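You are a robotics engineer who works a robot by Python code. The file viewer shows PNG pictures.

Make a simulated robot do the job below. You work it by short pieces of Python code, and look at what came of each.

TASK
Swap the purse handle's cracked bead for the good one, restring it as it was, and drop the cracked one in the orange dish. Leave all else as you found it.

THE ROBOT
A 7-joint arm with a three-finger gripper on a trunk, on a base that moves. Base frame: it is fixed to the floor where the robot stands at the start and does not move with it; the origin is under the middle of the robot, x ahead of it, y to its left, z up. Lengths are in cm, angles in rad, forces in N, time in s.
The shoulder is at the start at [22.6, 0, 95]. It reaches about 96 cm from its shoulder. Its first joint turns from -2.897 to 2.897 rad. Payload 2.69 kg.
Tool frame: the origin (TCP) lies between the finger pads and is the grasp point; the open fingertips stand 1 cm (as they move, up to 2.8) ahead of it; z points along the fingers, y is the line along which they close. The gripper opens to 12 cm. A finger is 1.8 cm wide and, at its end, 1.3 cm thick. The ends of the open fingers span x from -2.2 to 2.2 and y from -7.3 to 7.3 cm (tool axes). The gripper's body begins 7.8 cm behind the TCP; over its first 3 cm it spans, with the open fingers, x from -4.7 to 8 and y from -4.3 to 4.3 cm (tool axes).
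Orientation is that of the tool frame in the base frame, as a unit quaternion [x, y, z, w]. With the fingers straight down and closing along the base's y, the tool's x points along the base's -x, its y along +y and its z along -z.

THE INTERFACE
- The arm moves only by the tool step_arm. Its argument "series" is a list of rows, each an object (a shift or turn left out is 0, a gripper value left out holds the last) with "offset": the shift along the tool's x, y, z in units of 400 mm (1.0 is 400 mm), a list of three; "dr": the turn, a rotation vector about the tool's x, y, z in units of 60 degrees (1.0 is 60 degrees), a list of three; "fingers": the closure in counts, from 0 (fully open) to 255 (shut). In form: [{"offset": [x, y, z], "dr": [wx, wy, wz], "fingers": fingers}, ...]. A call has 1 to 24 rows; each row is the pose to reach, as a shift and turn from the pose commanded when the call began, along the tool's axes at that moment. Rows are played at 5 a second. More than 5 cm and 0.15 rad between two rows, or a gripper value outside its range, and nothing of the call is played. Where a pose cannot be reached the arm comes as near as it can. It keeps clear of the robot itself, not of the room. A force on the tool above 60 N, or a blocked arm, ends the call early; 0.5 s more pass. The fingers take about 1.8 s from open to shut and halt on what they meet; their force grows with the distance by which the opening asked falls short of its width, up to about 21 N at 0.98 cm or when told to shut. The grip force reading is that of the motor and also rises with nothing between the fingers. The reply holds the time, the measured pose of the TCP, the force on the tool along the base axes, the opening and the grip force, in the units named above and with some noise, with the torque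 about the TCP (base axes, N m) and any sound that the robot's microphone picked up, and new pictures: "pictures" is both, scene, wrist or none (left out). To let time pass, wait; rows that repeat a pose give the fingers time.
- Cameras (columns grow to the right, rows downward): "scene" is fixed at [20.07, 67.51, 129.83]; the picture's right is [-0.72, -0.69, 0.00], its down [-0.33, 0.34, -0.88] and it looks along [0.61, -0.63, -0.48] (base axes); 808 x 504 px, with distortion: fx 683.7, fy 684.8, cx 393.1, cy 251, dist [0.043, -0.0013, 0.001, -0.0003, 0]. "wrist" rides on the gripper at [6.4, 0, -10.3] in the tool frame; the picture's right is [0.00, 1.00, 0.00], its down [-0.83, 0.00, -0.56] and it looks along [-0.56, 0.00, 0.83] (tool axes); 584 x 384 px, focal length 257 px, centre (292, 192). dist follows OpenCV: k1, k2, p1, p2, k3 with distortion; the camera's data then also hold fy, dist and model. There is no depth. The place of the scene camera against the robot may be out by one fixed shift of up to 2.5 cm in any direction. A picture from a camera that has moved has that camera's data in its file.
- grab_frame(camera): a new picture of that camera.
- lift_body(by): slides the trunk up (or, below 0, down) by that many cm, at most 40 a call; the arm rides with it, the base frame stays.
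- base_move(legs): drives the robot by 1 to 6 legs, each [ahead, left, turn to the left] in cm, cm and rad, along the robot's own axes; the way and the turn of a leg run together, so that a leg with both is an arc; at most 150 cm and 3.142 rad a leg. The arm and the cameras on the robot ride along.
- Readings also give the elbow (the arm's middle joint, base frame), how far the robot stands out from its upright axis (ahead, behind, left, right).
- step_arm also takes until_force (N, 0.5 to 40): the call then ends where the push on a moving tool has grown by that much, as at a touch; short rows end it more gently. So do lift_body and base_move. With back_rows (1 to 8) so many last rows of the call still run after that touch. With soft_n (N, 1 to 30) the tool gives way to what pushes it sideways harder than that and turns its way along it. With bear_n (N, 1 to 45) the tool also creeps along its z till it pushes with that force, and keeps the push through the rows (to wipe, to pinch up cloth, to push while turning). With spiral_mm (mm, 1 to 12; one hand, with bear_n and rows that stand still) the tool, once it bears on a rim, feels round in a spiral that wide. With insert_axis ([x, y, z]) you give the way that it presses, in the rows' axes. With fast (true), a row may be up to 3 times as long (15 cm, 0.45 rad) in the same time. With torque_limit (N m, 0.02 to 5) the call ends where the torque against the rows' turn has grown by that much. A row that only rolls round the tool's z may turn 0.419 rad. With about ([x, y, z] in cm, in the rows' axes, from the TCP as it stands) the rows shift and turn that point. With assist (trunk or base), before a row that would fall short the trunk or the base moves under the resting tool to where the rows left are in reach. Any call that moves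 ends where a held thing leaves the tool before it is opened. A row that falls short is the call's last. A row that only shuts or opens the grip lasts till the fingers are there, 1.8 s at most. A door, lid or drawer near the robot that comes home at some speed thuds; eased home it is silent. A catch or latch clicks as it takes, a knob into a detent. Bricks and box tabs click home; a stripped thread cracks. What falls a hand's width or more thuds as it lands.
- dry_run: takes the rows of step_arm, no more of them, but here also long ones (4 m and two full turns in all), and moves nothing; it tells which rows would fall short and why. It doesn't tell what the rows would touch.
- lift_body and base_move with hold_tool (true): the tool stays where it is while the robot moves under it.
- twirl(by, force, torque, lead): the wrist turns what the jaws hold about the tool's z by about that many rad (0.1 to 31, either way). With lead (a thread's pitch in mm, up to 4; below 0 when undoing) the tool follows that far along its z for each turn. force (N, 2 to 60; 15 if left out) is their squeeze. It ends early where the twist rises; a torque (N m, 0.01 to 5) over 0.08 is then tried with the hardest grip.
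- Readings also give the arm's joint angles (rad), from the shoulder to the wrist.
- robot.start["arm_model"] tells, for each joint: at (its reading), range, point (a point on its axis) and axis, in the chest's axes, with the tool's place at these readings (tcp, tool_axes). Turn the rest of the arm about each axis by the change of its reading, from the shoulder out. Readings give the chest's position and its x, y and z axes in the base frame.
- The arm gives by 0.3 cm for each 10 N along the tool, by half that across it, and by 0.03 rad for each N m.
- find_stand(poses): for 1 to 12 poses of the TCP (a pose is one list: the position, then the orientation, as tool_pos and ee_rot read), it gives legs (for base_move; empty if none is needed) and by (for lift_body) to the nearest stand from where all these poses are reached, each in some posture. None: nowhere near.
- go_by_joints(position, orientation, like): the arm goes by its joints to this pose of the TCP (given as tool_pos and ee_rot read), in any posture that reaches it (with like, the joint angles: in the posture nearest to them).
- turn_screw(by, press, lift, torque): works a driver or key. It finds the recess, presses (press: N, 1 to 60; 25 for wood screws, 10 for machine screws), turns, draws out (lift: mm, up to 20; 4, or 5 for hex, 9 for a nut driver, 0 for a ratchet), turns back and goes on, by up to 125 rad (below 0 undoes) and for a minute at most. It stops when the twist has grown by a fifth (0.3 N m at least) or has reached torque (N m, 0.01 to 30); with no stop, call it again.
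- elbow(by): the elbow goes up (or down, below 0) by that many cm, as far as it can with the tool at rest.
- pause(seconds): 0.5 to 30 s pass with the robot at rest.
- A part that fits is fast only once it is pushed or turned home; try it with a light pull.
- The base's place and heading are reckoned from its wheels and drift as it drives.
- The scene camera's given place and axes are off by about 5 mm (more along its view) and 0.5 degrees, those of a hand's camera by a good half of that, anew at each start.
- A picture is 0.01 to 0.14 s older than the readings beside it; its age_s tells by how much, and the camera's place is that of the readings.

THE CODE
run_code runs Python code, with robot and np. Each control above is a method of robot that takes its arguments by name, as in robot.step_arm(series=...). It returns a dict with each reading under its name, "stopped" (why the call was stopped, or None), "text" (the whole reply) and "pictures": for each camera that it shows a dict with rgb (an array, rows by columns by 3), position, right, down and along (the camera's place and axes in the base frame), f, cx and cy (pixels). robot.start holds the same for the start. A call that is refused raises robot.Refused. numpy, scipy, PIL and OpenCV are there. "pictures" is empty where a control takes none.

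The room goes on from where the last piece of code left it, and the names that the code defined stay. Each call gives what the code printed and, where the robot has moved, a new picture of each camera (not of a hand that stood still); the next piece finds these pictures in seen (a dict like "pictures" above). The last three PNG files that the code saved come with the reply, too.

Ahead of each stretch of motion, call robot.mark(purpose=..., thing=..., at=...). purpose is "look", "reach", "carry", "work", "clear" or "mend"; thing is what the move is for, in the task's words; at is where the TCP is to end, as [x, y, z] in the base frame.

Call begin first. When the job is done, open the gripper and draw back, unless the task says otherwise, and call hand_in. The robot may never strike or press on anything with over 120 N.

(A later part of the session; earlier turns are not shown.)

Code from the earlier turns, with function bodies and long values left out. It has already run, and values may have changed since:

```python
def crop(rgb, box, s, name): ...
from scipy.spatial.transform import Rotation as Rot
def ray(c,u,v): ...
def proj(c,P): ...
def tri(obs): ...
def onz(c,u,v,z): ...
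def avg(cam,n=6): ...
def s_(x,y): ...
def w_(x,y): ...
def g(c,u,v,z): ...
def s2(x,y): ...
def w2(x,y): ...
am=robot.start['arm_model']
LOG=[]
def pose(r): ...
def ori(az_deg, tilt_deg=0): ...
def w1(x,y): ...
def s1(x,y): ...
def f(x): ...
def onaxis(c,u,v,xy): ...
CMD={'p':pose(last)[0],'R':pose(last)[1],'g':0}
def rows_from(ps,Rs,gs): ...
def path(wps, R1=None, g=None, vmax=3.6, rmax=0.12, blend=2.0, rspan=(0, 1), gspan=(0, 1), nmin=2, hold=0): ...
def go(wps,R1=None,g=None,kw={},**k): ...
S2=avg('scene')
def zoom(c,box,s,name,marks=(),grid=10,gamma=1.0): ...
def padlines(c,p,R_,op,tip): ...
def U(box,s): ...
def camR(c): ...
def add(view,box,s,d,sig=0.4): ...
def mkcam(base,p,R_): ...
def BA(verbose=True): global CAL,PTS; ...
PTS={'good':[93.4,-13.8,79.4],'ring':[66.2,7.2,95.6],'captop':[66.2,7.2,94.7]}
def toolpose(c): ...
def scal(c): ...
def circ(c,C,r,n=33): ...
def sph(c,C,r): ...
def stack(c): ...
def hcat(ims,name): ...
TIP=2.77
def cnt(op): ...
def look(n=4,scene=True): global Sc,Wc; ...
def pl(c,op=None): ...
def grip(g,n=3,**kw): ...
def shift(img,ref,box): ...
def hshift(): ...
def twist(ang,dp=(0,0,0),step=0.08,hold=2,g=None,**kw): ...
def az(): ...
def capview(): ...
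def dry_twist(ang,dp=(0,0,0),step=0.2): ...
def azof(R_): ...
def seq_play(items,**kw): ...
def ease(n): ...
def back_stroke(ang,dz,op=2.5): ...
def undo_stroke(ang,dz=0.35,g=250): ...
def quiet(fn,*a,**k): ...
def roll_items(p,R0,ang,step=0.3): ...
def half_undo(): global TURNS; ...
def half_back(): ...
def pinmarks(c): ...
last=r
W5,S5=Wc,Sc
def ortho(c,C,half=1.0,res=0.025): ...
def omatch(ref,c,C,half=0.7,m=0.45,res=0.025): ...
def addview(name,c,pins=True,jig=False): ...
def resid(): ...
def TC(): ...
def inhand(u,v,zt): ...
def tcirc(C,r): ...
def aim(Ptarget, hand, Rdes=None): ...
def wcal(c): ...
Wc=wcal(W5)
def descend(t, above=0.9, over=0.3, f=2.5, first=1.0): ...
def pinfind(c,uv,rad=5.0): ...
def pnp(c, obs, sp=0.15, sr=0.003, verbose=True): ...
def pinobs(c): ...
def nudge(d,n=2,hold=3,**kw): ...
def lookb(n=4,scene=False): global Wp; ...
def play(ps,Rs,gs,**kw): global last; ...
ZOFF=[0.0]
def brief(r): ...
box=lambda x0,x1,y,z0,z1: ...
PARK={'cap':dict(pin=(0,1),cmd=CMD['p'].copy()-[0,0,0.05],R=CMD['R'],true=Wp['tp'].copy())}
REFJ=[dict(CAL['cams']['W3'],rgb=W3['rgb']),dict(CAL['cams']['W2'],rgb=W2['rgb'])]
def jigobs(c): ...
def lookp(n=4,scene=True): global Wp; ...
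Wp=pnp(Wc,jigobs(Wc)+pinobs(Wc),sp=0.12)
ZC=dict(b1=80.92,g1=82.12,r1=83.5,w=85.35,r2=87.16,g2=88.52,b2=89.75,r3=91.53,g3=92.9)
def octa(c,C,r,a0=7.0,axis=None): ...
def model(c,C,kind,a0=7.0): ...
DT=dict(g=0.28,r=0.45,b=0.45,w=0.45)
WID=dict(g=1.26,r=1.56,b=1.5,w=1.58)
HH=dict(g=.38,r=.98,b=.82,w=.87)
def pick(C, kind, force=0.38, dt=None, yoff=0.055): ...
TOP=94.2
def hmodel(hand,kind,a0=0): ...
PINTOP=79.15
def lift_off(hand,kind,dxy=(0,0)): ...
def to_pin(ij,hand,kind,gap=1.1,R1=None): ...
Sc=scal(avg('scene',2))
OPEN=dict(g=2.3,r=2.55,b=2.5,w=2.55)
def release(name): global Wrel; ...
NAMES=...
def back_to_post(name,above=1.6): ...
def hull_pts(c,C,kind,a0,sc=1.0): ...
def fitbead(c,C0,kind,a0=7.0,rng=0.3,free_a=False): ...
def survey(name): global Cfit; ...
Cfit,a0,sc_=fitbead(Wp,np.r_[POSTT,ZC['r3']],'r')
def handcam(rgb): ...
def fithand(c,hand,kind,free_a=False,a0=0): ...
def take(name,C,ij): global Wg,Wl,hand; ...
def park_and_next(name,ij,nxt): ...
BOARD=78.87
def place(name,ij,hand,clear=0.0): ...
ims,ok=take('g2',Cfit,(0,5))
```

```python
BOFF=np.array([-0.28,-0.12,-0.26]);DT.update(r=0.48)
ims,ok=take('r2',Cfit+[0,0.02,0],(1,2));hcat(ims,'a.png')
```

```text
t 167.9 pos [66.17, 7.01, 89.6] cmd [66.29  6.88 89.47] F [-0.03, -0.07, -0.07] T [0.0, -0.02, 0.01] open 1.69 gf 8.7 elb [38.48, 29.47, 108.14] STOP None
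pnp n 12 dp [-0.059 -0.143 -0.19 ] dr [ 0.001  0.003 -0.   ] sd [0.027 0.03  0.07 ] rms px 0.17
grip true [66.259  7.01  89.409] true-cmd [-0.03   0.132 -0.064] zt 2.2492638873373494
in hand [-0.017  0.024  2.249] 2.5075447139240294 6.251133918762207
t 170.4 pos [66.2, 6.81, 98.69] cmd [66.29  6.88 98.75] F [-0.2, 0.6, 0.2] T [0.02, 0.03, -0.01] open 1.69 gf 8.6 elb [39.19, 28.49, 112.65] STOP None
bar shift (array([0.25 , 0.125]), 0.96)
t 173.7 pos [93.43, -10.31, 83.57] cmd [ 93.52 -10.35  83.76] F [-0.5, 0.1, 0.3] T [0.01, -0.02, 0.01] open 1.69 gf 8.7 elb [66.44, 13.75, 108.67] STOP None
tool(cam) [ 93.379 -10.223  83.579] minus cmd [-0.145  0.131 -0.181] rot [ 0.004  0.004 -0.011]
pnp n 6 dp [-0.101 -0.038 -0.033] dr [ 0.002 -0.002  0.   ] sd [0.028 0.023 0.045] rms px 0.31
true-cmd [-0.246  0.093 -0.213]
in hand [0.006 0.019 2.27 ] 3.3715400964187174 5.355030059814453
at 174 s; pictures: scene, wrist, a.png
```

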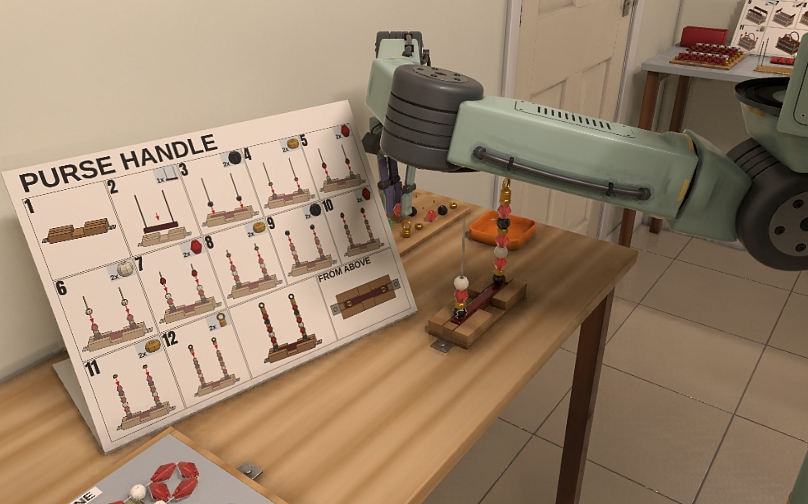

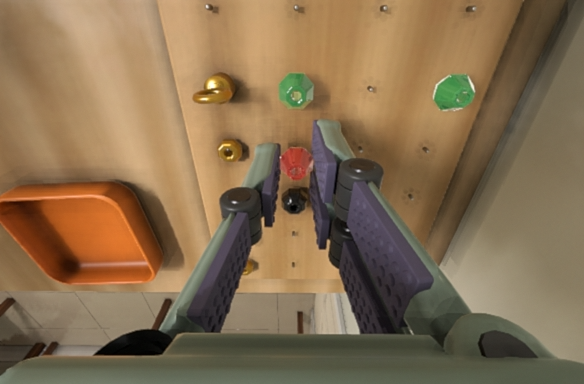

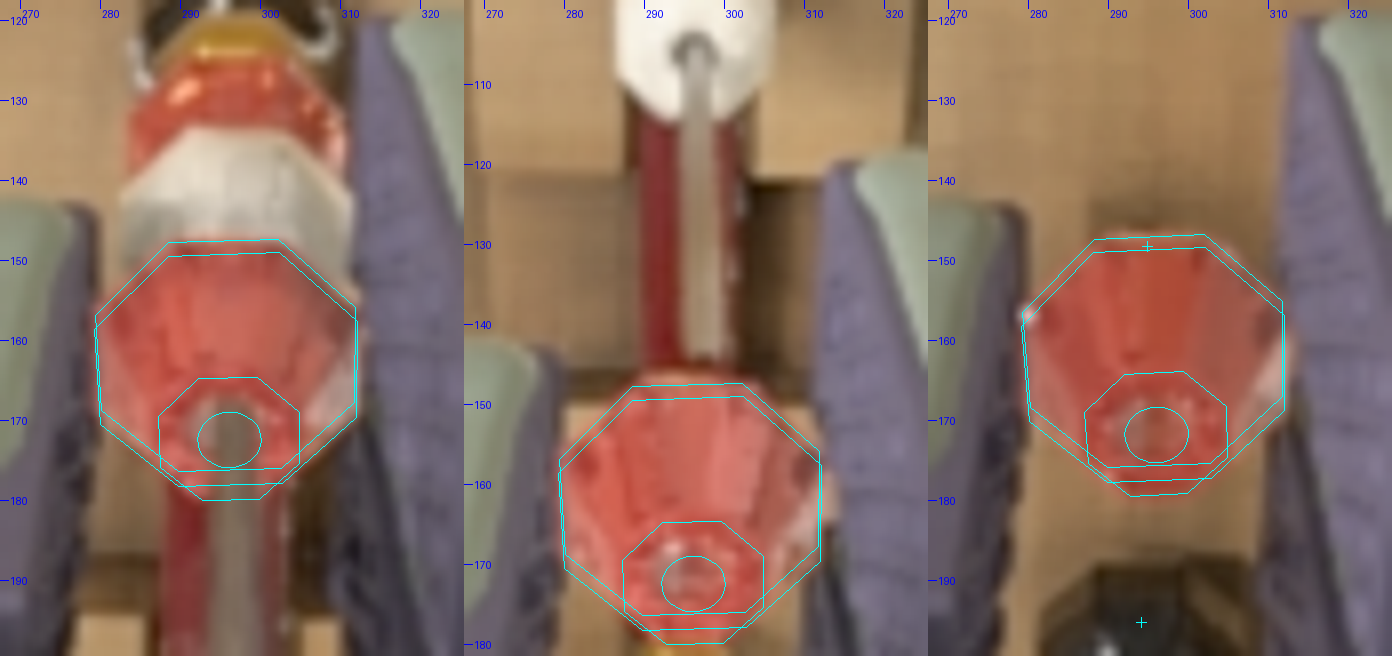

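```python
BOARD=78.90;DT['w']=0.5
park_and_next('r2',(1,2),'w')
```

```text
correction [ 0.027 -0.228 -1.467]
t 175.5 pos [93.61, -10.65, 82.08] cmd [ 93.55 -10.58  82.29] F [-1.11, 1.06, 1.72] T [0.04, 0.03, 0.0] open 1.69 gf 8.5 elb [66.62, 13.33, 107.66] STOP None
tool(cam) [ 93.391 -10.597  82.265] minus cmd [-0.16  -0.015 -0.028] rot [ 0.005  0.005 -0.011]
pnp n 5 dp [-0.143  0.065 -0.128] dr [ 0.002 -0.002  0.001] sd [0.025 0.021 0.04 ] rms px 0.24
bead minus target [-0.039 -0.041 -0.013]
t 176.1 pos [93.51, -10.6, 82.06] cmd [ 93.55 -10.58  82.29] F [-0.64, 0.38, 0.75] T [-0.01, 0.0, 0.0] open 2.57 gf 0.1 elb [66.62, 13.33, 107.66] STOP None
t 180.3 pos [66.38, 6.74, 89.27] cmd [66.38  6.9  89.22] F [-0.3, 0.5, 0.5] T [0.03, -0.02, 0.02] open 2.57 gf 0.1 elb [38.41, 29.4, 108.69] STOP None
tool(cam) [66.435  6.903 89.178] minus cmd [ 0.055  0.003 -0.042] rot [ 0.006  0.005 -0.011]
pnp n 12 dp [-0.045 -0.052 -0.086] dr [0.003 0.003 0.001] sd [0.027 0.031 0.065] rms px 0.23
true [66.39   6.851 89.093] true-cmd [ 0.01  -0.049 -0.127]
bead [66.398  6.947 85.35 ] angle 8.7 score 5.74 in tool [0.059 0.045 3.743]
near white px [-0.125  0.25 ] 0.72 far white px [-0.25  0.  ] 0.96 (7 px per cm up)
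at 180 s; pictures: scene, wrist, a.png
```

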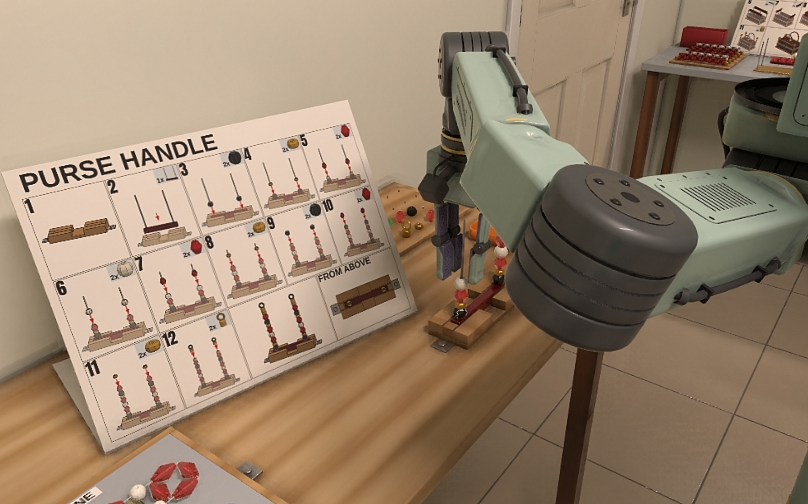

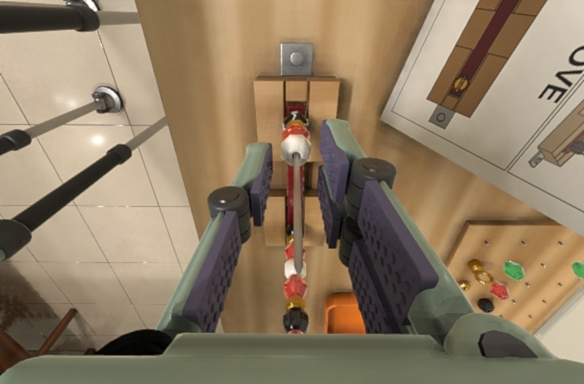

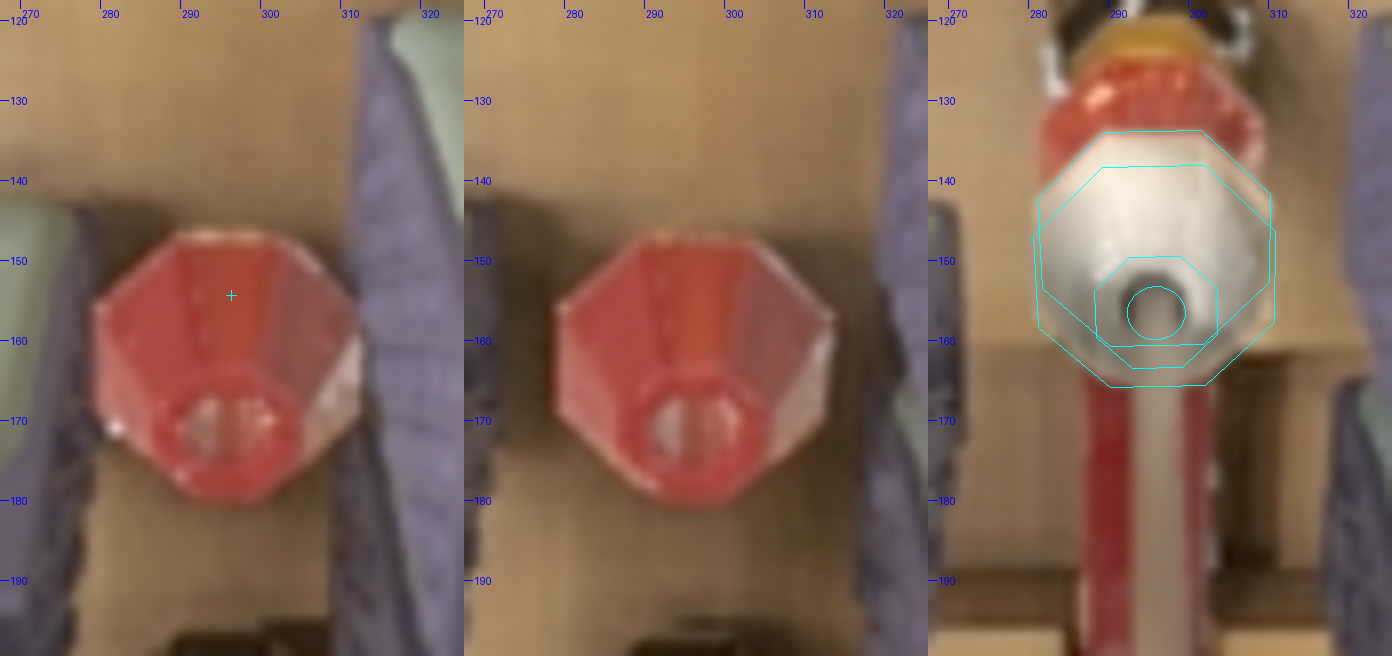

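```python
BOFF=np.array([-0.27,0.03,-0.24]);WID['w']=1.70
ims,ok=take('w',Cfit,(1,4));hcat(ims,'a.png')
```

```text
t 182.3 pos [66.2, 7.12, 87.72] cmd [66.35  6.97 87.75] F [0.04, -0.09, -0.26] T [-0.02, 0.03, -0.01] open 1.73 gf 8.3 elb [38.43, 29.54, 107.74] STOP None
pnp n 11 dp [ 0.095 -0.105 -0.178] dr [ 0.003  0.004 -0.001] sd [0.026 0.03  0.071] rms px 0.21
grip true [66.296  7.025 87.65 ] true-cmd [-0.055  0.054 -0.098] zt 2.2997255370220273
in hand [-0.101  0.026  2.3  ] -0.6535633122010002 5.3037428855896
t 185.0 pos [66.45, 7.13, 98.73] cmd [66.35  6.97 98.65] F [0.3, -0.2, 0.2] T [0.03, 0.02, -0.01] open 1.73 gf 8.7 elb [38.7, 27.94, 113.15] STOP None
bar shift (array([0.125, 0.125]), 0.97)
t 188.4 pos [94.3, -17.43, 83.44] cmd [ 94.32 -17.47  83.64] F [-0.2, -0.2, 0.5] T [0.01, 0.0, -0.01] open 1.73 gf 8.7 elb [69.1, 8.59, 108.81] STOP None
tool(cam) [ 94.177 -17.361  83.477] minus cmd [-0.142  0.112 -0.168] rot [ 0.005  0.005 -0.011]
pnp n 6 dp [-0.15  -0.04  -0.077] dr [ 0.  0. -0.] sd [0.026 0.024 0.044] rms px 0.26
true-cmd [-0.291  0.072 -0.245]
in hand [-0.092  0.002  2.285] -1.1772259615885943 6.221107006072998
at 188 s; pictures: scene, wrist, a.png
```

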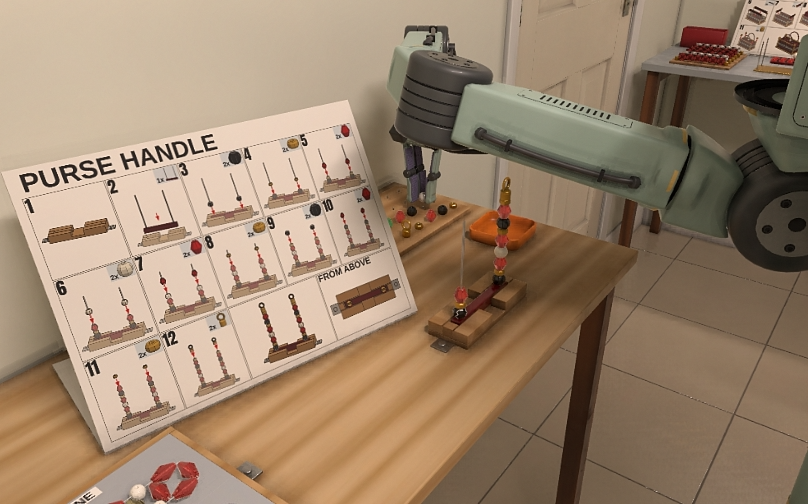

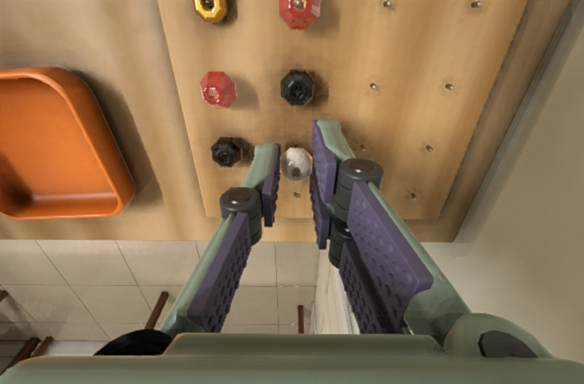

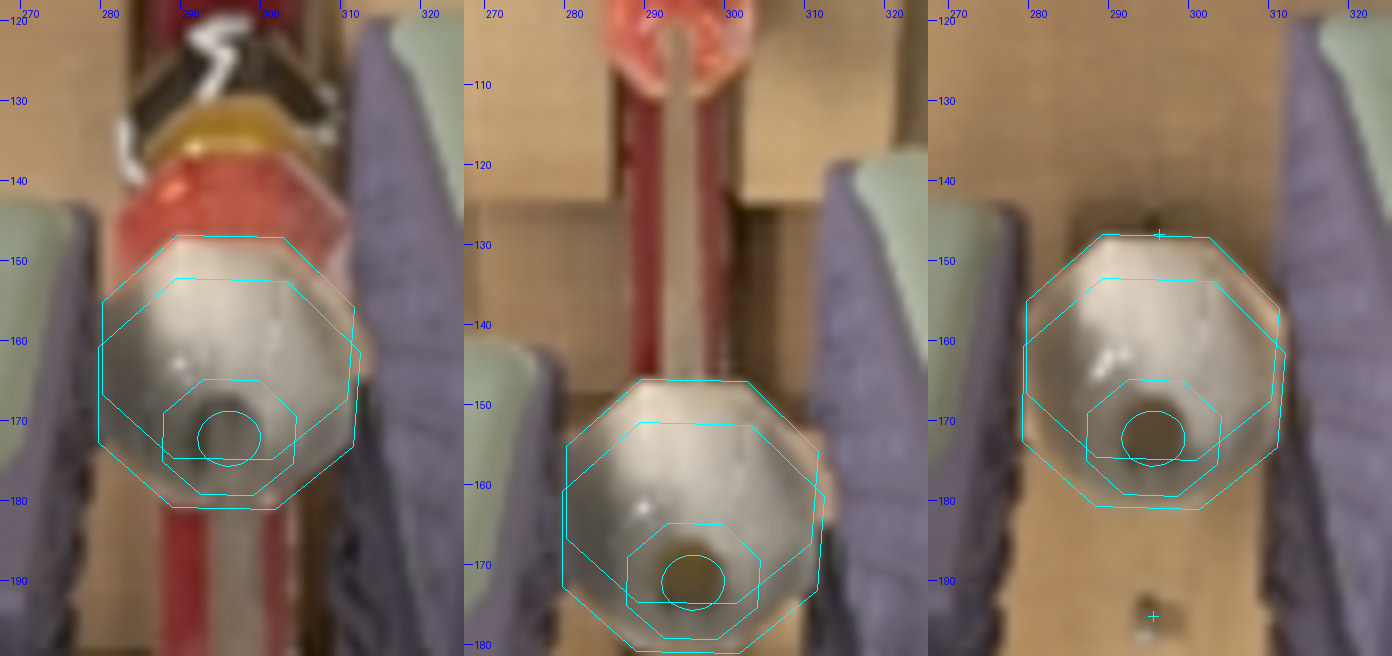

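```python
hand=np.array([-0.05,0.02,2.285])
park_and_next('w',(1,4),None)
# ---- clearance model
Sx=CAL['S'];cb=onz(Sx,833/2-.5,623/2-.5,78.0);cl=onz(Sx,210/2-.5,905/2-.5,78.0);e=(cl-cb)/np.linalg.norm(cl-cb)
o,d=ray(Sx,696/2-.5,200/2-.5);ct=o+d*((cb-o)@e)/(d@e);print('card',cb,cl,ct)
back=onz(wcal(W5),447,203,78.0);print('card rear foot',back)
CARD=np.array([cb+(ct-cb)*a+e*b for a in np.linspace(0,1,30) for b in np.linspace(0,42,30)]+[back+(cb+(ct-cb)*0.75-back)*a+e*b for a in np.linspace(0,1,20) for b in (0,3,8)])
FAR=np.array([[67.55,-3.35,z] for z in np.linspace(80,96.4,25)]);NEAR=np.array([[66.38,6.98,z] for z in np.linspace(80,94.2,25)])
SH=np.array([36.75,-6.1,101.95])
def boxd(P,lo,hi): return np.linalg.norm(np.maximum(0,np.maximum(np.array(lo)-P,P-np.array(hi))),axis=1).min()
def segd(P,a,b):
    t=np.clip((P-a)@(b-a)/((b-a)@(b-a)),0,1);return np.linalg.norm(P-(a+np.outer(t,b-a)),axis=1).min()
def clearance(p,R_,up=0):
    w=p-23.55*R_.apply([0,0,1]);m=(w+SH)/2;dv=w-SH;L=np.linalg.norm(dv);rad=np.sqrt(max(0,36.2**2-L*L/4))
    s=np.cross([0,0,1],dv);s/=np.linalg.norm(s);u=np.cross(dv/L,s);a=np.arcsin(min(1,up/max(rad,1)));E=m+rad*(s*np.cos(a)+u*np.sin(a))
    out=[]
    for P,rr in ((CARD,0),(FAR,.9),(NEAR,.15)):
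        Q=R_.inv().apply(P-p)
        dd=[boxd(Q,(-4.7,-4.3,-14),(4,4.3,-7.8)),boxd(Q,(4,-2.5,-15),(10,2.5,-8.5)),segd(Q,np.array([0,0,-14.]),np.array([0,0,-23.5]))-5,segd(P,w,E)-5.2,segd(P,E,SH)-5.2]
        if P is not NEAR:dd.append(boxd(Q,(-2.2,-3.2,-7.8),(2.2,3.2,2.8)))
        out.append(min(dd)-rr)
    return np.array(out)
def check(pp,up=0):
    c=np.array([clearance(p,R_,up) for p,R_ in zip(pp[0],pp[1])]);print('rows',len(c),'min clearance card/far/near',c.min(0).round(1),'at rows',c.argmin(0));return c
R22=ori(97,22);h_r1=np.array([0,0.03,TIP-0.33])
tc=lambda C,R_,h:np.array(C,float)-R_.apply(h)
POFF=np.array([-0.02,0.06,-0.07])
p=CMD['p'];B=lambda z:tc(np.r_[66.39,6.97,z],R22,h_r1)-POFF
pp1=path([p+[0,0,11],[79,-1.5,99.5],B(96.8),B(92)],R22,g=cnt(2.55),blend=[5,6,2.2],vmax=3.9,rspan=(0.45,0.88))
check(pp1);print(clearance(B(83.5),R22),robot.dry_run(series=rows_from(pp1[0][::2]+[B(83.5)],pp1[1][::2]+[R22],[None]*13))['text'])
```

```text
correction [ 0.082  0.001 -1.414]
t 190.2 pos [94.24, -17.54, 82.0] cmd [ 94.4  -17.47  82.23] F [-0.33, 1.13, 0.33] T [-0.02, 0.01, -0.03] open 1.73 gf 8.3 elb [69.58, 8.61, 108.12] STOP None
tool(cam) [ 94.059 -17.426  82.157] minus cmd [-0.342  0.046 -0.074] rot [ 0.006  0.007 -0.01 ]
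pnp n 5 dp [-0.08   0.034 -0.083] dr [ 0.    -0.002 -0.   ] sd [0.023 0.021 0.043] rms px 0.31
bead minus target [-0.11   0.011  0.018]
t 190.8 pos [94.23, -17.55, 82.0] cmd [ 94.4  -17.47  82.23] F [-0.28, 0.2, -0.14] T [0.03, 0.0, 0.02] open 2.57 gf 0.1 elb [69.58, 8.61, 108.12] STOP None
card [73.592  7.333 78.   ] [79.667 48.959 78.   ] [ 88.208   5.2   104.35 ]
card rear foot [92.408  4.832 78.   ]
rows 19 min clearance card/far/near [3.4 3.3 4.2] at rows [ 8 12  0]
[6.035 7.248 0.207] every row is in reach
at 191 s; pictures: scene, wrist, a.png
```

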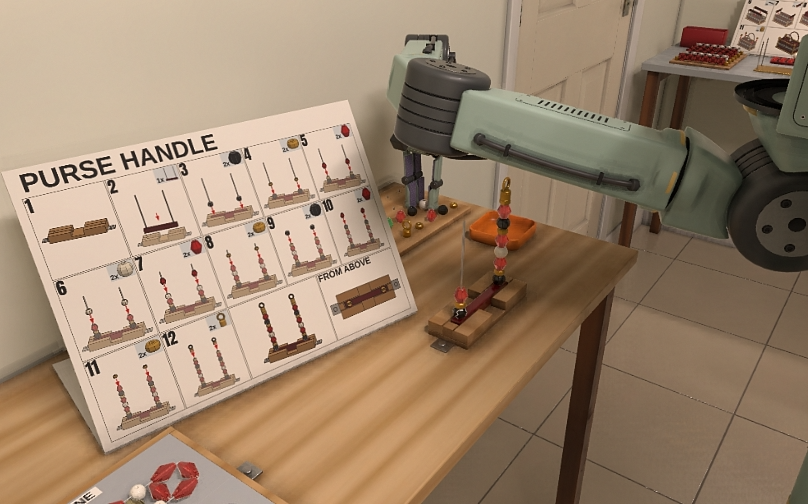

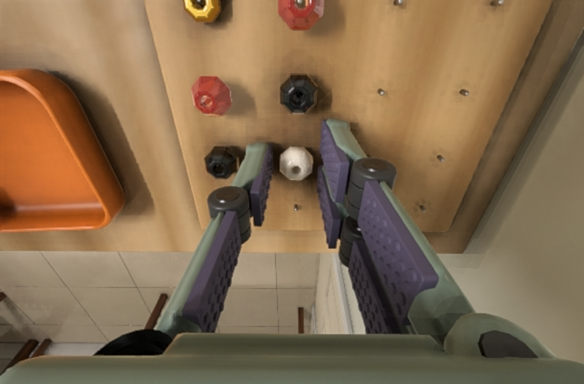

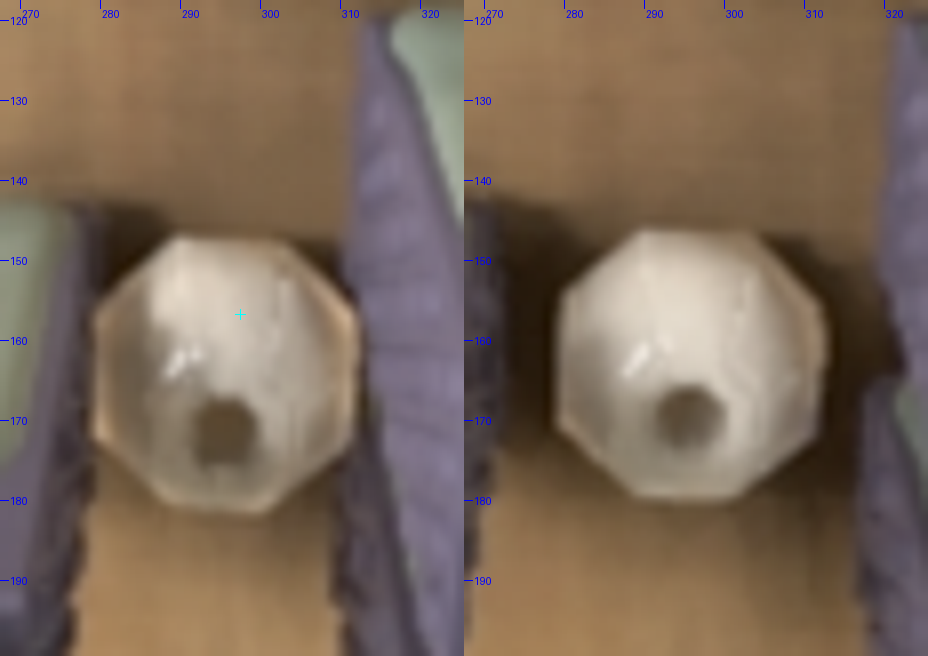

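```python
robot.mark(purpose='reach',thing=NAMES['r1'],at=list(B(83.5)))
pp1=path([p+[0,0,11],[79,-1.5,99.8],B(97.0),B(85.3)],R22,g=cnt(2.55),blend=[5,6,2.2],vmax=3.9,rspan=(0.42,0.78),hold=1)
check(pp1)
r=play(*pp1)
im=survey('r1');print('target hand',h_r1)
hcat([im,zoom(Sc,(420,170,520,340),4,None,gamma=.7)],'a.png')
```

```text
rows 22 min clearance card/far/near [3.6 3.4 1.9] at rows [ 8 12 20]
t 195.3 pos [66.33, 7.98, 87.75] cmd [66.27  7.81 87.63] F [-0.3, 0.4, -0.2] T [0.02, -0.03, -0.01] open 2.57 gf 0.0 elb [33.57, 29.9, 98.67] STOP None
tool(cam) [66.254  8.024 87.7  ] minus cmd [-0.015  0.21   0.068] rot [ 0.005  0.012 -0.006]
pnp n 2 dp [ 0.019 -0.019 -0.098] dr [0.002 0.003 0.003] sd [0.036 0.048 0.082] rms px 0.18
true [66.273  8.005 87.602] true-cmd [ 0.004  0.192 -0.03 ]
bead [66.428  6.813 83.5  ] angle 7.9 score 5.68 in tool [0.388 0.07  4.257]
near white px [-7.375  0.625] 0.41 far white px [10.     3.375] 0.29 (7 px per cm up)
target hand [0.   0.03 2.44]
at 195 s; pictures: scene, wrist, a.png
```

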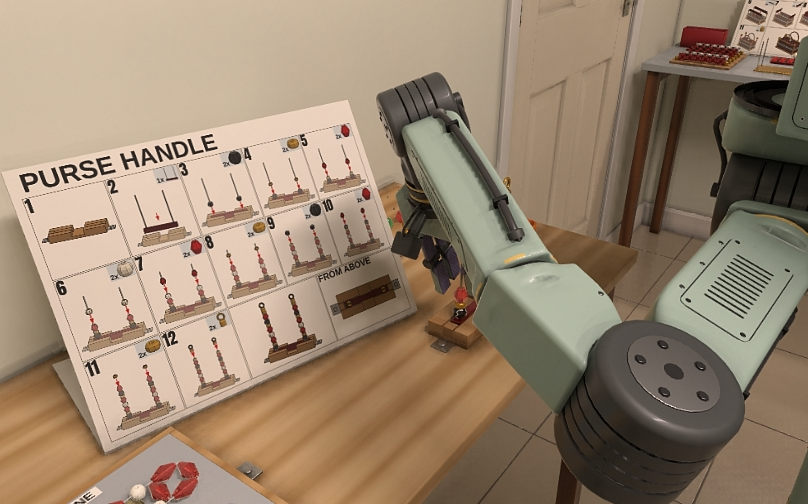

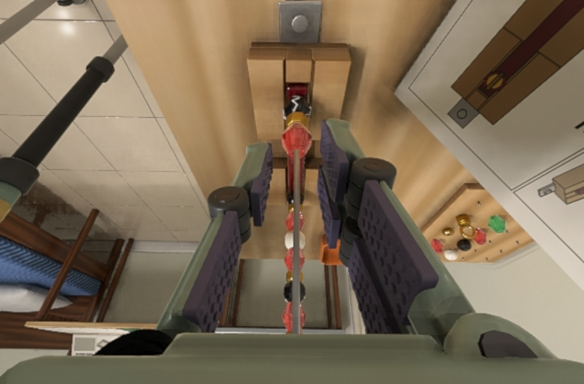

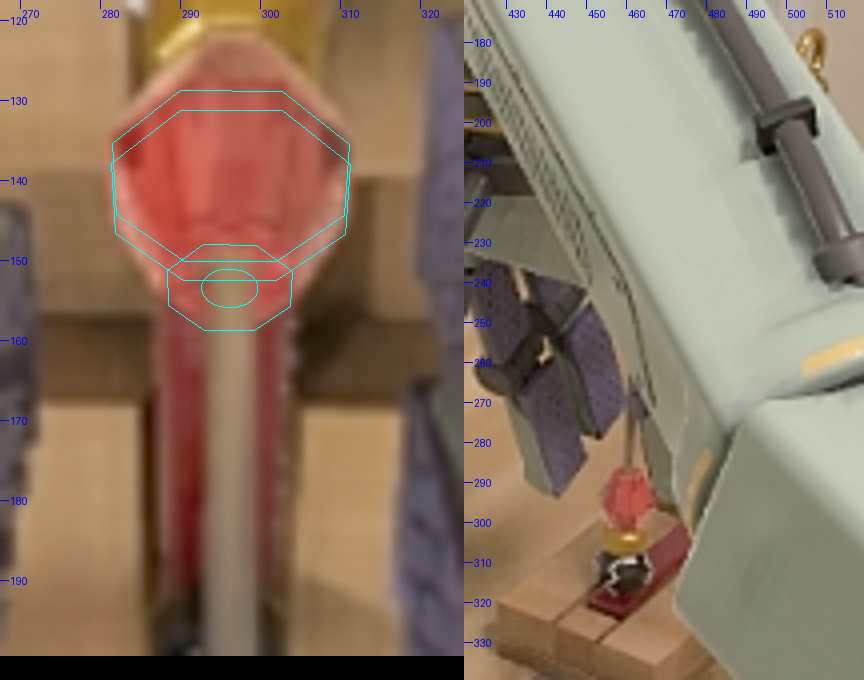

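```python
Wt=Wc
mk=[proj(Wt,PTS[k]) for k in 'ABCDEF']+[proj(Wt,PTS['screw'])]
zoom(Wt,(235,0,410,180),7,'a.png',mk,gamma=.8)
zoom(Sc,(418,245,478,335),11,'b.png',padlines(Sc,Wp['tp'],Wp['tR'],2.57,TIP)+model(Sc,[66.39,6.97,ZC['r1']],'r')[:2]+model(Sc,[66.39,6.97,ZC['g1']],'g')[:2]+model(Sc,[66.39,6.97,ZC['b1']],'b')[:2],gamma=.7)
```

```text
at 195 s; pictures: a.png, b.png
```

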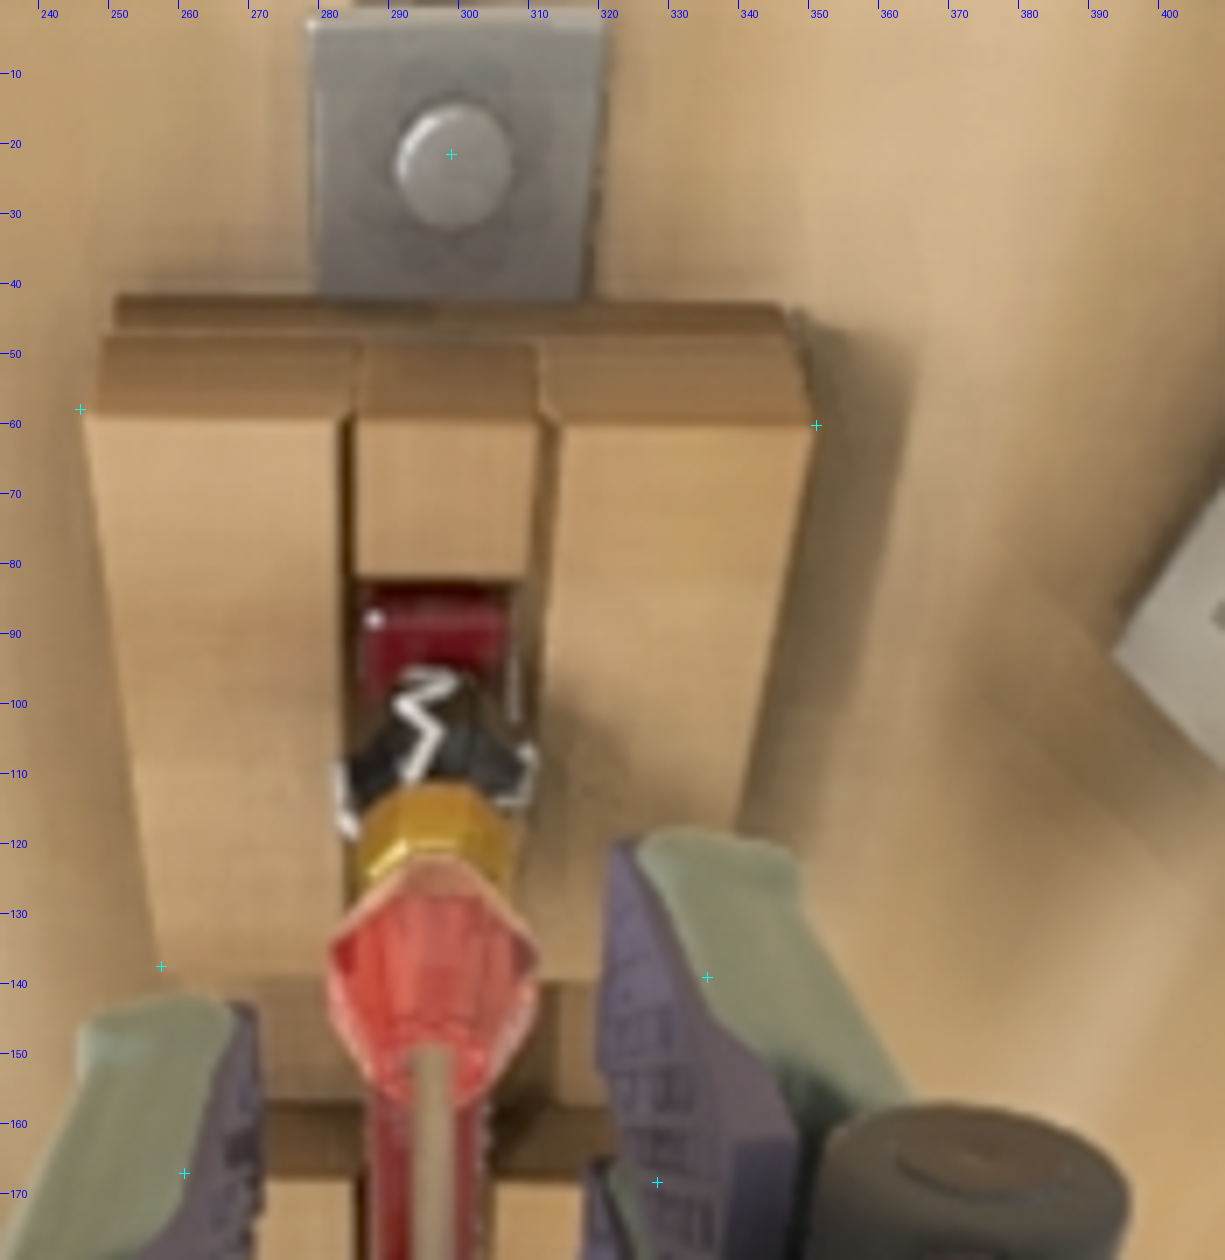

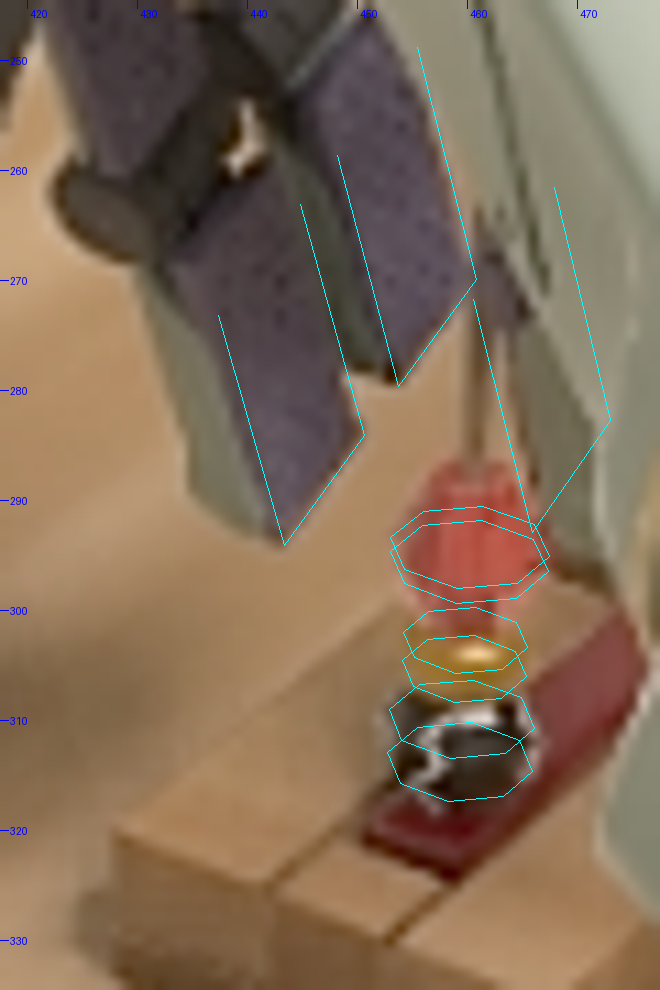

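```python
Ut=U((235,0),7)
Wp=pnp(Wt,[(PTS['A'],Ut(82,416)),(PTS['B'],Ut(814,427)),(PTS['screw'],Ut(454,167)),(PTS['C'],Ut(162,976))]+pinobs(Wt),sp=0.12)
REFJ.append(dict(Wp));print(Wp['tp'],Wp['tp']-CMD['p'])
Cf,a0,s_=fitbead(Wp,np.r_[66.39,6.97,ZC['r1']],'r');print(Cf)
def pick2(C,kind,hand,force=0.38,dz=0.0):
    t=CMD['p']+(np.array(C)-(Wp['tp']+Wp['tR'].apply(hand)))+[0,0,dz]
    p0=CMD['p'].copy();n=max(3,int(np.ceil(abs(t[2]-p0[2])/0.9))+1);print('move',t-p0)
    it=[(np.r_[p0[:2]+(t[:2]-p0[:2])*min(1,(i+1)/2),p0[2]+(t[2]-p0[2])*s],CMD['R'],None) for i,s in enumerate(ease(n))]
    it+=[(t,CMD['R'],None),(t,CMD['R'],cnt(WID[kind[0]]-force)),(t,CMD['R'],None),(t,CMD['R'],None)]
    return seq_play(it)
def fitheld(c,hand,kind,a0=7.0):
    C,a,s_=fitbead(c,c['tp']+c['tR'].apply(hand),kind,a0,rng=0.2);return c['tR'].inv().apply(C-c['tp']),C,a
Cr=np.array([66.41,6.92,83.5]);h_r1=np.array([0,0.03,TIP-0.35])
r=pick2(Cr,'r',h_r1)
lookp();Wg=Wp;hz=Wg['tR'].inv().apply(Cr-Wg['tp']);print('expected in hand',hz)
h,C,a=fitheld(Wg,hz,'r');print('fit',h,C,a)
hcat([zoom(Wg,(268,118,326,200),8,None,model(Wg,C,'r',a),gamma=.8),zoom(Sc,(418,255,478,335),8,None,padlines(Sc,Wp['tp'],Wp['tR'],1.68,TIP),gamma=.7)],'a.png')
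```

```text
pnp n 5 dp [ 0.01   0.015 -0.041] dr [0.005 0.003 0.001] sd [0.025 0.038 0.053] rms px 0.43
[66.264  8.038 87.659] [-0.005  0.225  0.027]
[66.43   6.817 83.5  ]
move [ 0.043 -0.243 -1.905]
t 197.3 pos [66.25, 7.84, 85.8] cmd [66.31  7.57 85.73] F [-0.21, 0.17, 0.06] T [0.03, 0.04, -0.02] open 1.66 gf 7.7 elb [33.39, 30.03, 97.54] STOP None
tool(cam) [66.322  7.943 85.686] minus cmd [ 0.01   0.373 -0.041] rot [ 0.003  0.011 -0.006]
pnp n 4 dp [-0.07  -0.117 -0.009] dr [0.002 0.004 0.002] sd [0.02  0.031 0.049] rms px 0.14
true [66.252  7.826 85.678] true-cmd [-0.059  0.256 -0.05 ]
expected in hand [-0.051  0.081  2.362]
fit [-0.187  0.057  2.416] [66.404  6.772 83.5  ] 7.576388888888889
at 197 s; pictures: scene, wrist, a.png
```

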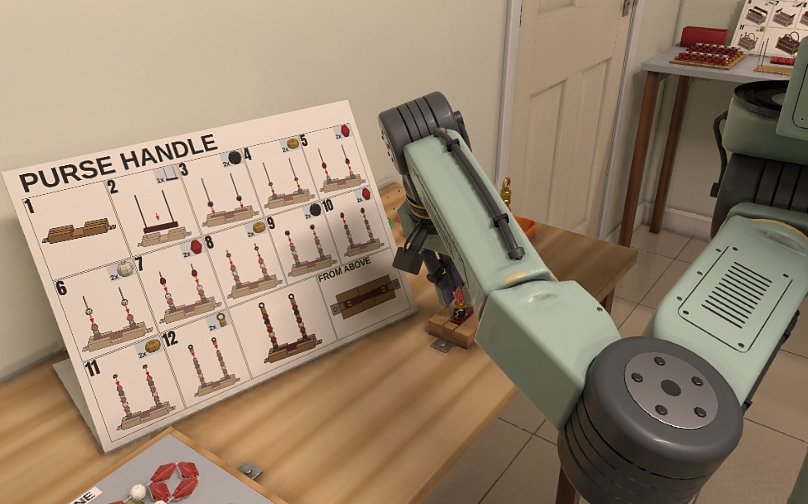

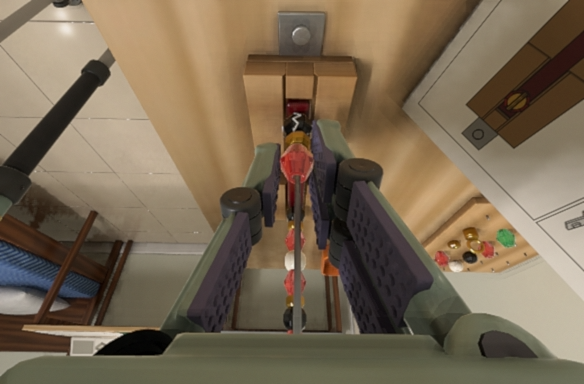

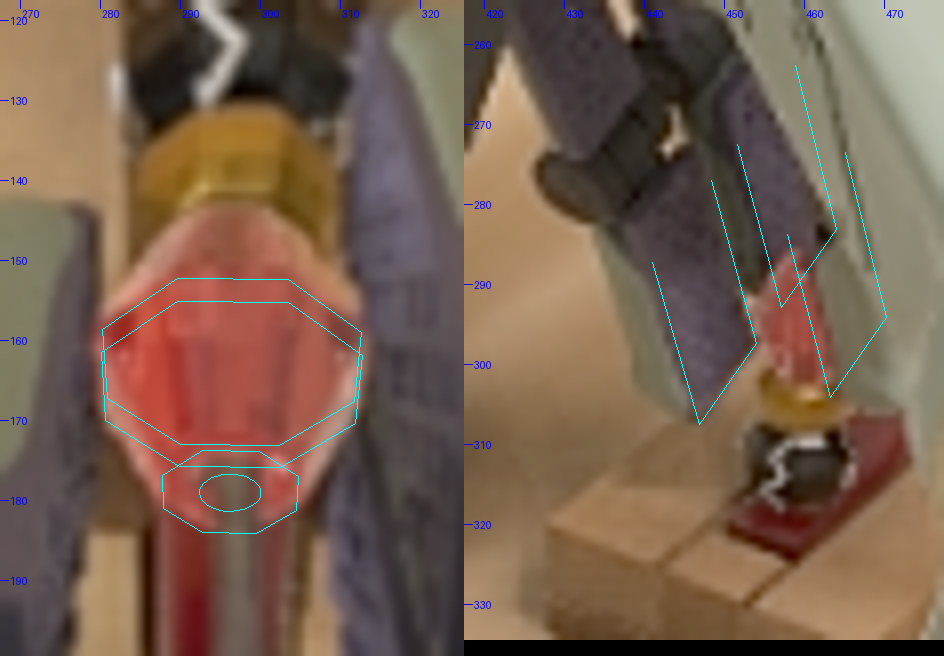

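```python
hand=np.array([-0.12,0.06,2.32])
def lift_off2(hand,kind,dxy=(0,0)):
    zb=CMD['p'][2]+CMD['R'].apply(hand)[2];dz=TOP+1.4+max(HH[kind[0]],1.0)-zb
    p=CMD['p'].copy();n=max(4,int(np.ceil(dz/1.1))+1)
    return seq_play([(p+np.r_[np.array(dxy)*s,dz*s],CMD['R'],None) for s in ease(n)])
robot.mark(purpose='carry',thing=NAMES['r1'],at=[96,-20.5,82.3])
qgrip=np.array(last['joint angles'])
r=lift_off2(hand,'r1');look();Wl=Wc
h,C,a=fitheld(Wl,hand,'r');print('fit',h,a,shift(Sc,S2,(449,305,470,326)))
hcat([zoom(Wl,(268,100,326,200),7,None,model(Wl,C,'r',a),gamma=.8),zoom(Sc,(418,170,518,335),4,None,gamma=.7)],'a.png')
# arm model
AX=np.array(am['axis']);PT=np.array(am['point']);Q0=np.array(am['at']);RNG=np.array(am['range'])
def fk(q):
    R_=Rot.identity();t=np.zeros(3);ax=[];pt=[]
    for i in range(7):
        ax.append(R_.apply(AX[i]));pt.append(R_.apply(PT[i])+t)
        Ri=Rot.from_rotvec(AX[i]*(q[i]-Q0[i]));t=t+R_.apply(PT[i]-Ri.apply(PT[i]));R_=R_*Ri
    Cp=np.array([26.77,-6.07,101.95]);Cr_=Rot.from_rotvec([0,0,0.0056])
    return Cr_.apply(R_.apply(am['tcp'])+t)+Cp,Cr_*R_*Rot.from_matrix(np.array(am['tool_axes']).T),Cr_.apply(ax),Cr_.apply(pt)+Cp
def simik(q,ps,Rs,pull=0.0):
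    q=np.array(q,float);out=[]
    for p,R_ in zip(ps,Rs):
        for it in range(6):
            x,Rx,ax,pt=fk(q);J=np.r_[np.cross(ax,x-pt).T/30,ax.T];e=np.r_[(p-x)/30,(R_*Rx.inv()).as_rotvec()]
            q=q+np.linalg.pinv(J)@e*(0.5 if it<2 else 1)
        out.append((q.copy(),fk(q)[3][3]))
    return out
q_w=[l[1]['joint angles'] for l in LOG if l[1]['t']==190.8][0]
print('model fk',fk(last['joint angles'])[0],last['tool_pos'],'sim elbow for the last trip',simik(q_w,pp1[0],pp1[1])[-1][1],'seen [33.57 29.9 98.67]')
R22b=ori(187,22)
def hover_cmd(ij,R1,hand,kind,gap=1.2): return np.r_[CAL['pin'](*ij)[:2],PINTOP+gap+max(1.2,HH[kind[0]])]-R1.apply(hand)-BOFF
hv=hover_cmd((2,5),R22b,hand,'r1');z=CMD['p'][2]
pp2=path([[80,0,z+0.8],np.r_[hv[:2]+[-1,1],hv[2]+10],hv],R22b,blend=[6,5],vmax=4.0,rmax=0.135,rspan=(0.1,0.85),hold=1)
check(pp2);print(np.array([o[1] for o in simik(last['joint angles'],pp2[0],pp2[1])]).round(1)[::2])
```

```text
t 200.4 pos [66.43, 7.6, 98.59] cmd [66.31  7.57 98.71] F [-0.3, 0.3, 0.2] T [-0.04, 0.03, 0.0] open 1.66 gf 8.0 elb [35.87, 29.87, 105.23] STOP None
tool(cam) [66.349  7.583 98.624] minus cmd [ 0.037  0.013 -0.082] rot [ 0.003  0.012 -0.006]
fit [-0.024  0.02   2.282] 9.178973311459286 (array([0.125, 0.   ]), 0.96)
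model fk [66.378  7.518 99.195] [66.43, 7.6, 98.59] sim elbow for the last trip [33.25  29.853 98.86 ] seen [33.57 29.9 98.67]
rows 23 min clearance card/far/near [4.  3.7 4.1] at rows [ 6  4 21]
[[ 35.6  30.  105.5]
 [ 37.3  29.9 106.1]
 [ 41.1  29.4 107.7]
 [ 44.7  28.2 110.6]
 [ 48.7  26.  113.7]
 [ 53.   22.6 116.9]
 [ 57.8  17.7 119.4]
 [ 62.4  11.7 120.3]
 [ 66.1   6.9 118.7]
 [ 67.5   6.3 116.5]
 [ 68.    6.1 115.6]
 [ 68.1   6.  115.5]]
at 200 s; pictures: scene, wrist, a.png
```

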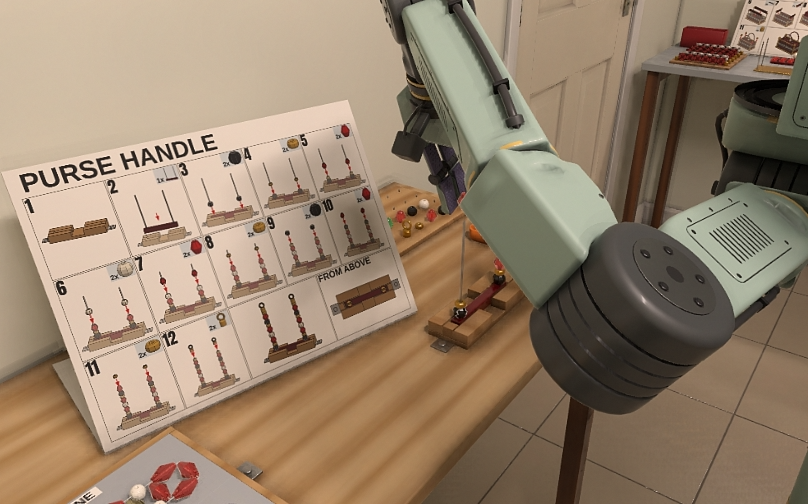

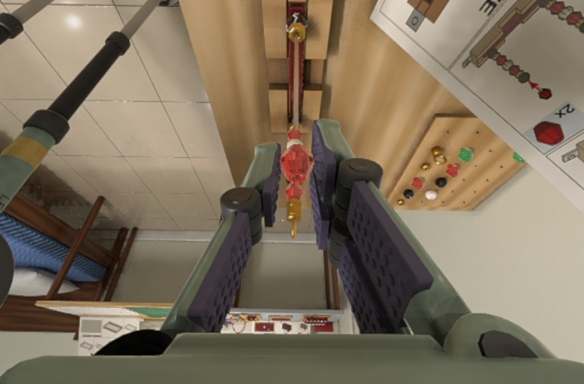

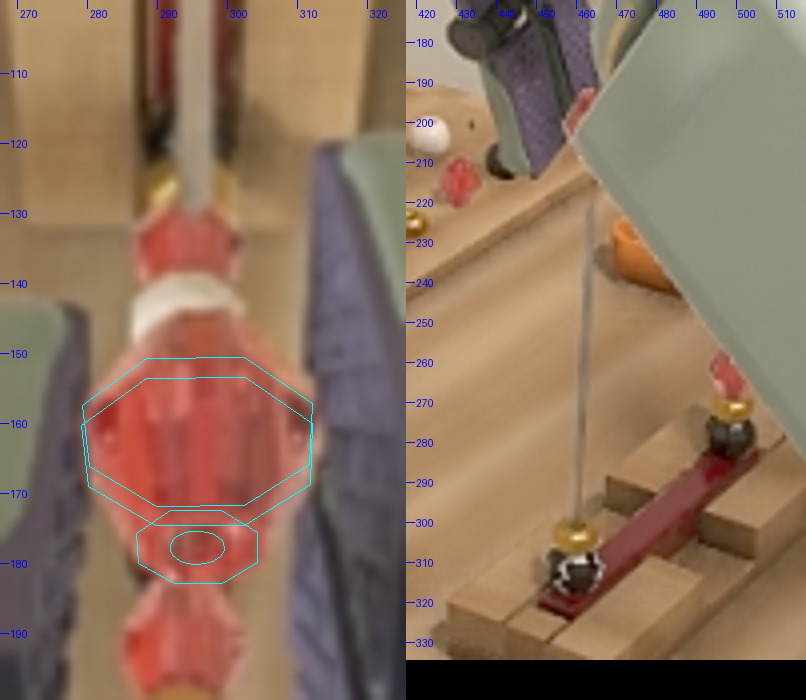

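```python
r=play(*pp2);lookb(scene=True);print('true-cmd',Wp['tp']-CMD['p'])
h,C,a=fitheld(Wp,hand,'r');print('fit',h,C,a,'pin',CAL['pin'](2,5))
hcat([zoom(Wp,(255,95,345,205),7,None,model(Wp,C,'r',a)+[octa(Wp,C-[0,0,.98],.44,a)]+pinmarks(Wp),gamma=.8),zoom(Wp,(330,60,500,260),3.8,None,pinmarks(Wp),grid=20)],'a.png')
```

```text
t 205.1 pos [97.74, -20.95, 83.62] cmd [ 97.79 -20.67  83.9 ] F [-1.3, 0.0, 0.7] T [0.01, 0.02, 0.01] open 1.66 gf 7.8 elb [69.46, 8.32, 108.48] STOP None
tool(cam) [ 97.58  -20.895  83.639] minus cmd [-0.215 -0.226 -0.257] rot [-0.001  0.004 -0.005]
pnp n 8 dp [-0.203  0.042 -0.119] dr [ 0.001 -0.001 -0.004] sd [0.033 0.018 0.043] rms px 0.27
true-cmd [-0.418 -0.185 -0.376]
fit [0.108 0.08  2.229] [ 98.09  -20.691  81.411] 5.591294947981281 pin [ 98.491 -20.46   78.913]
at 205 s; pictures: scene, wrist, a.png
```

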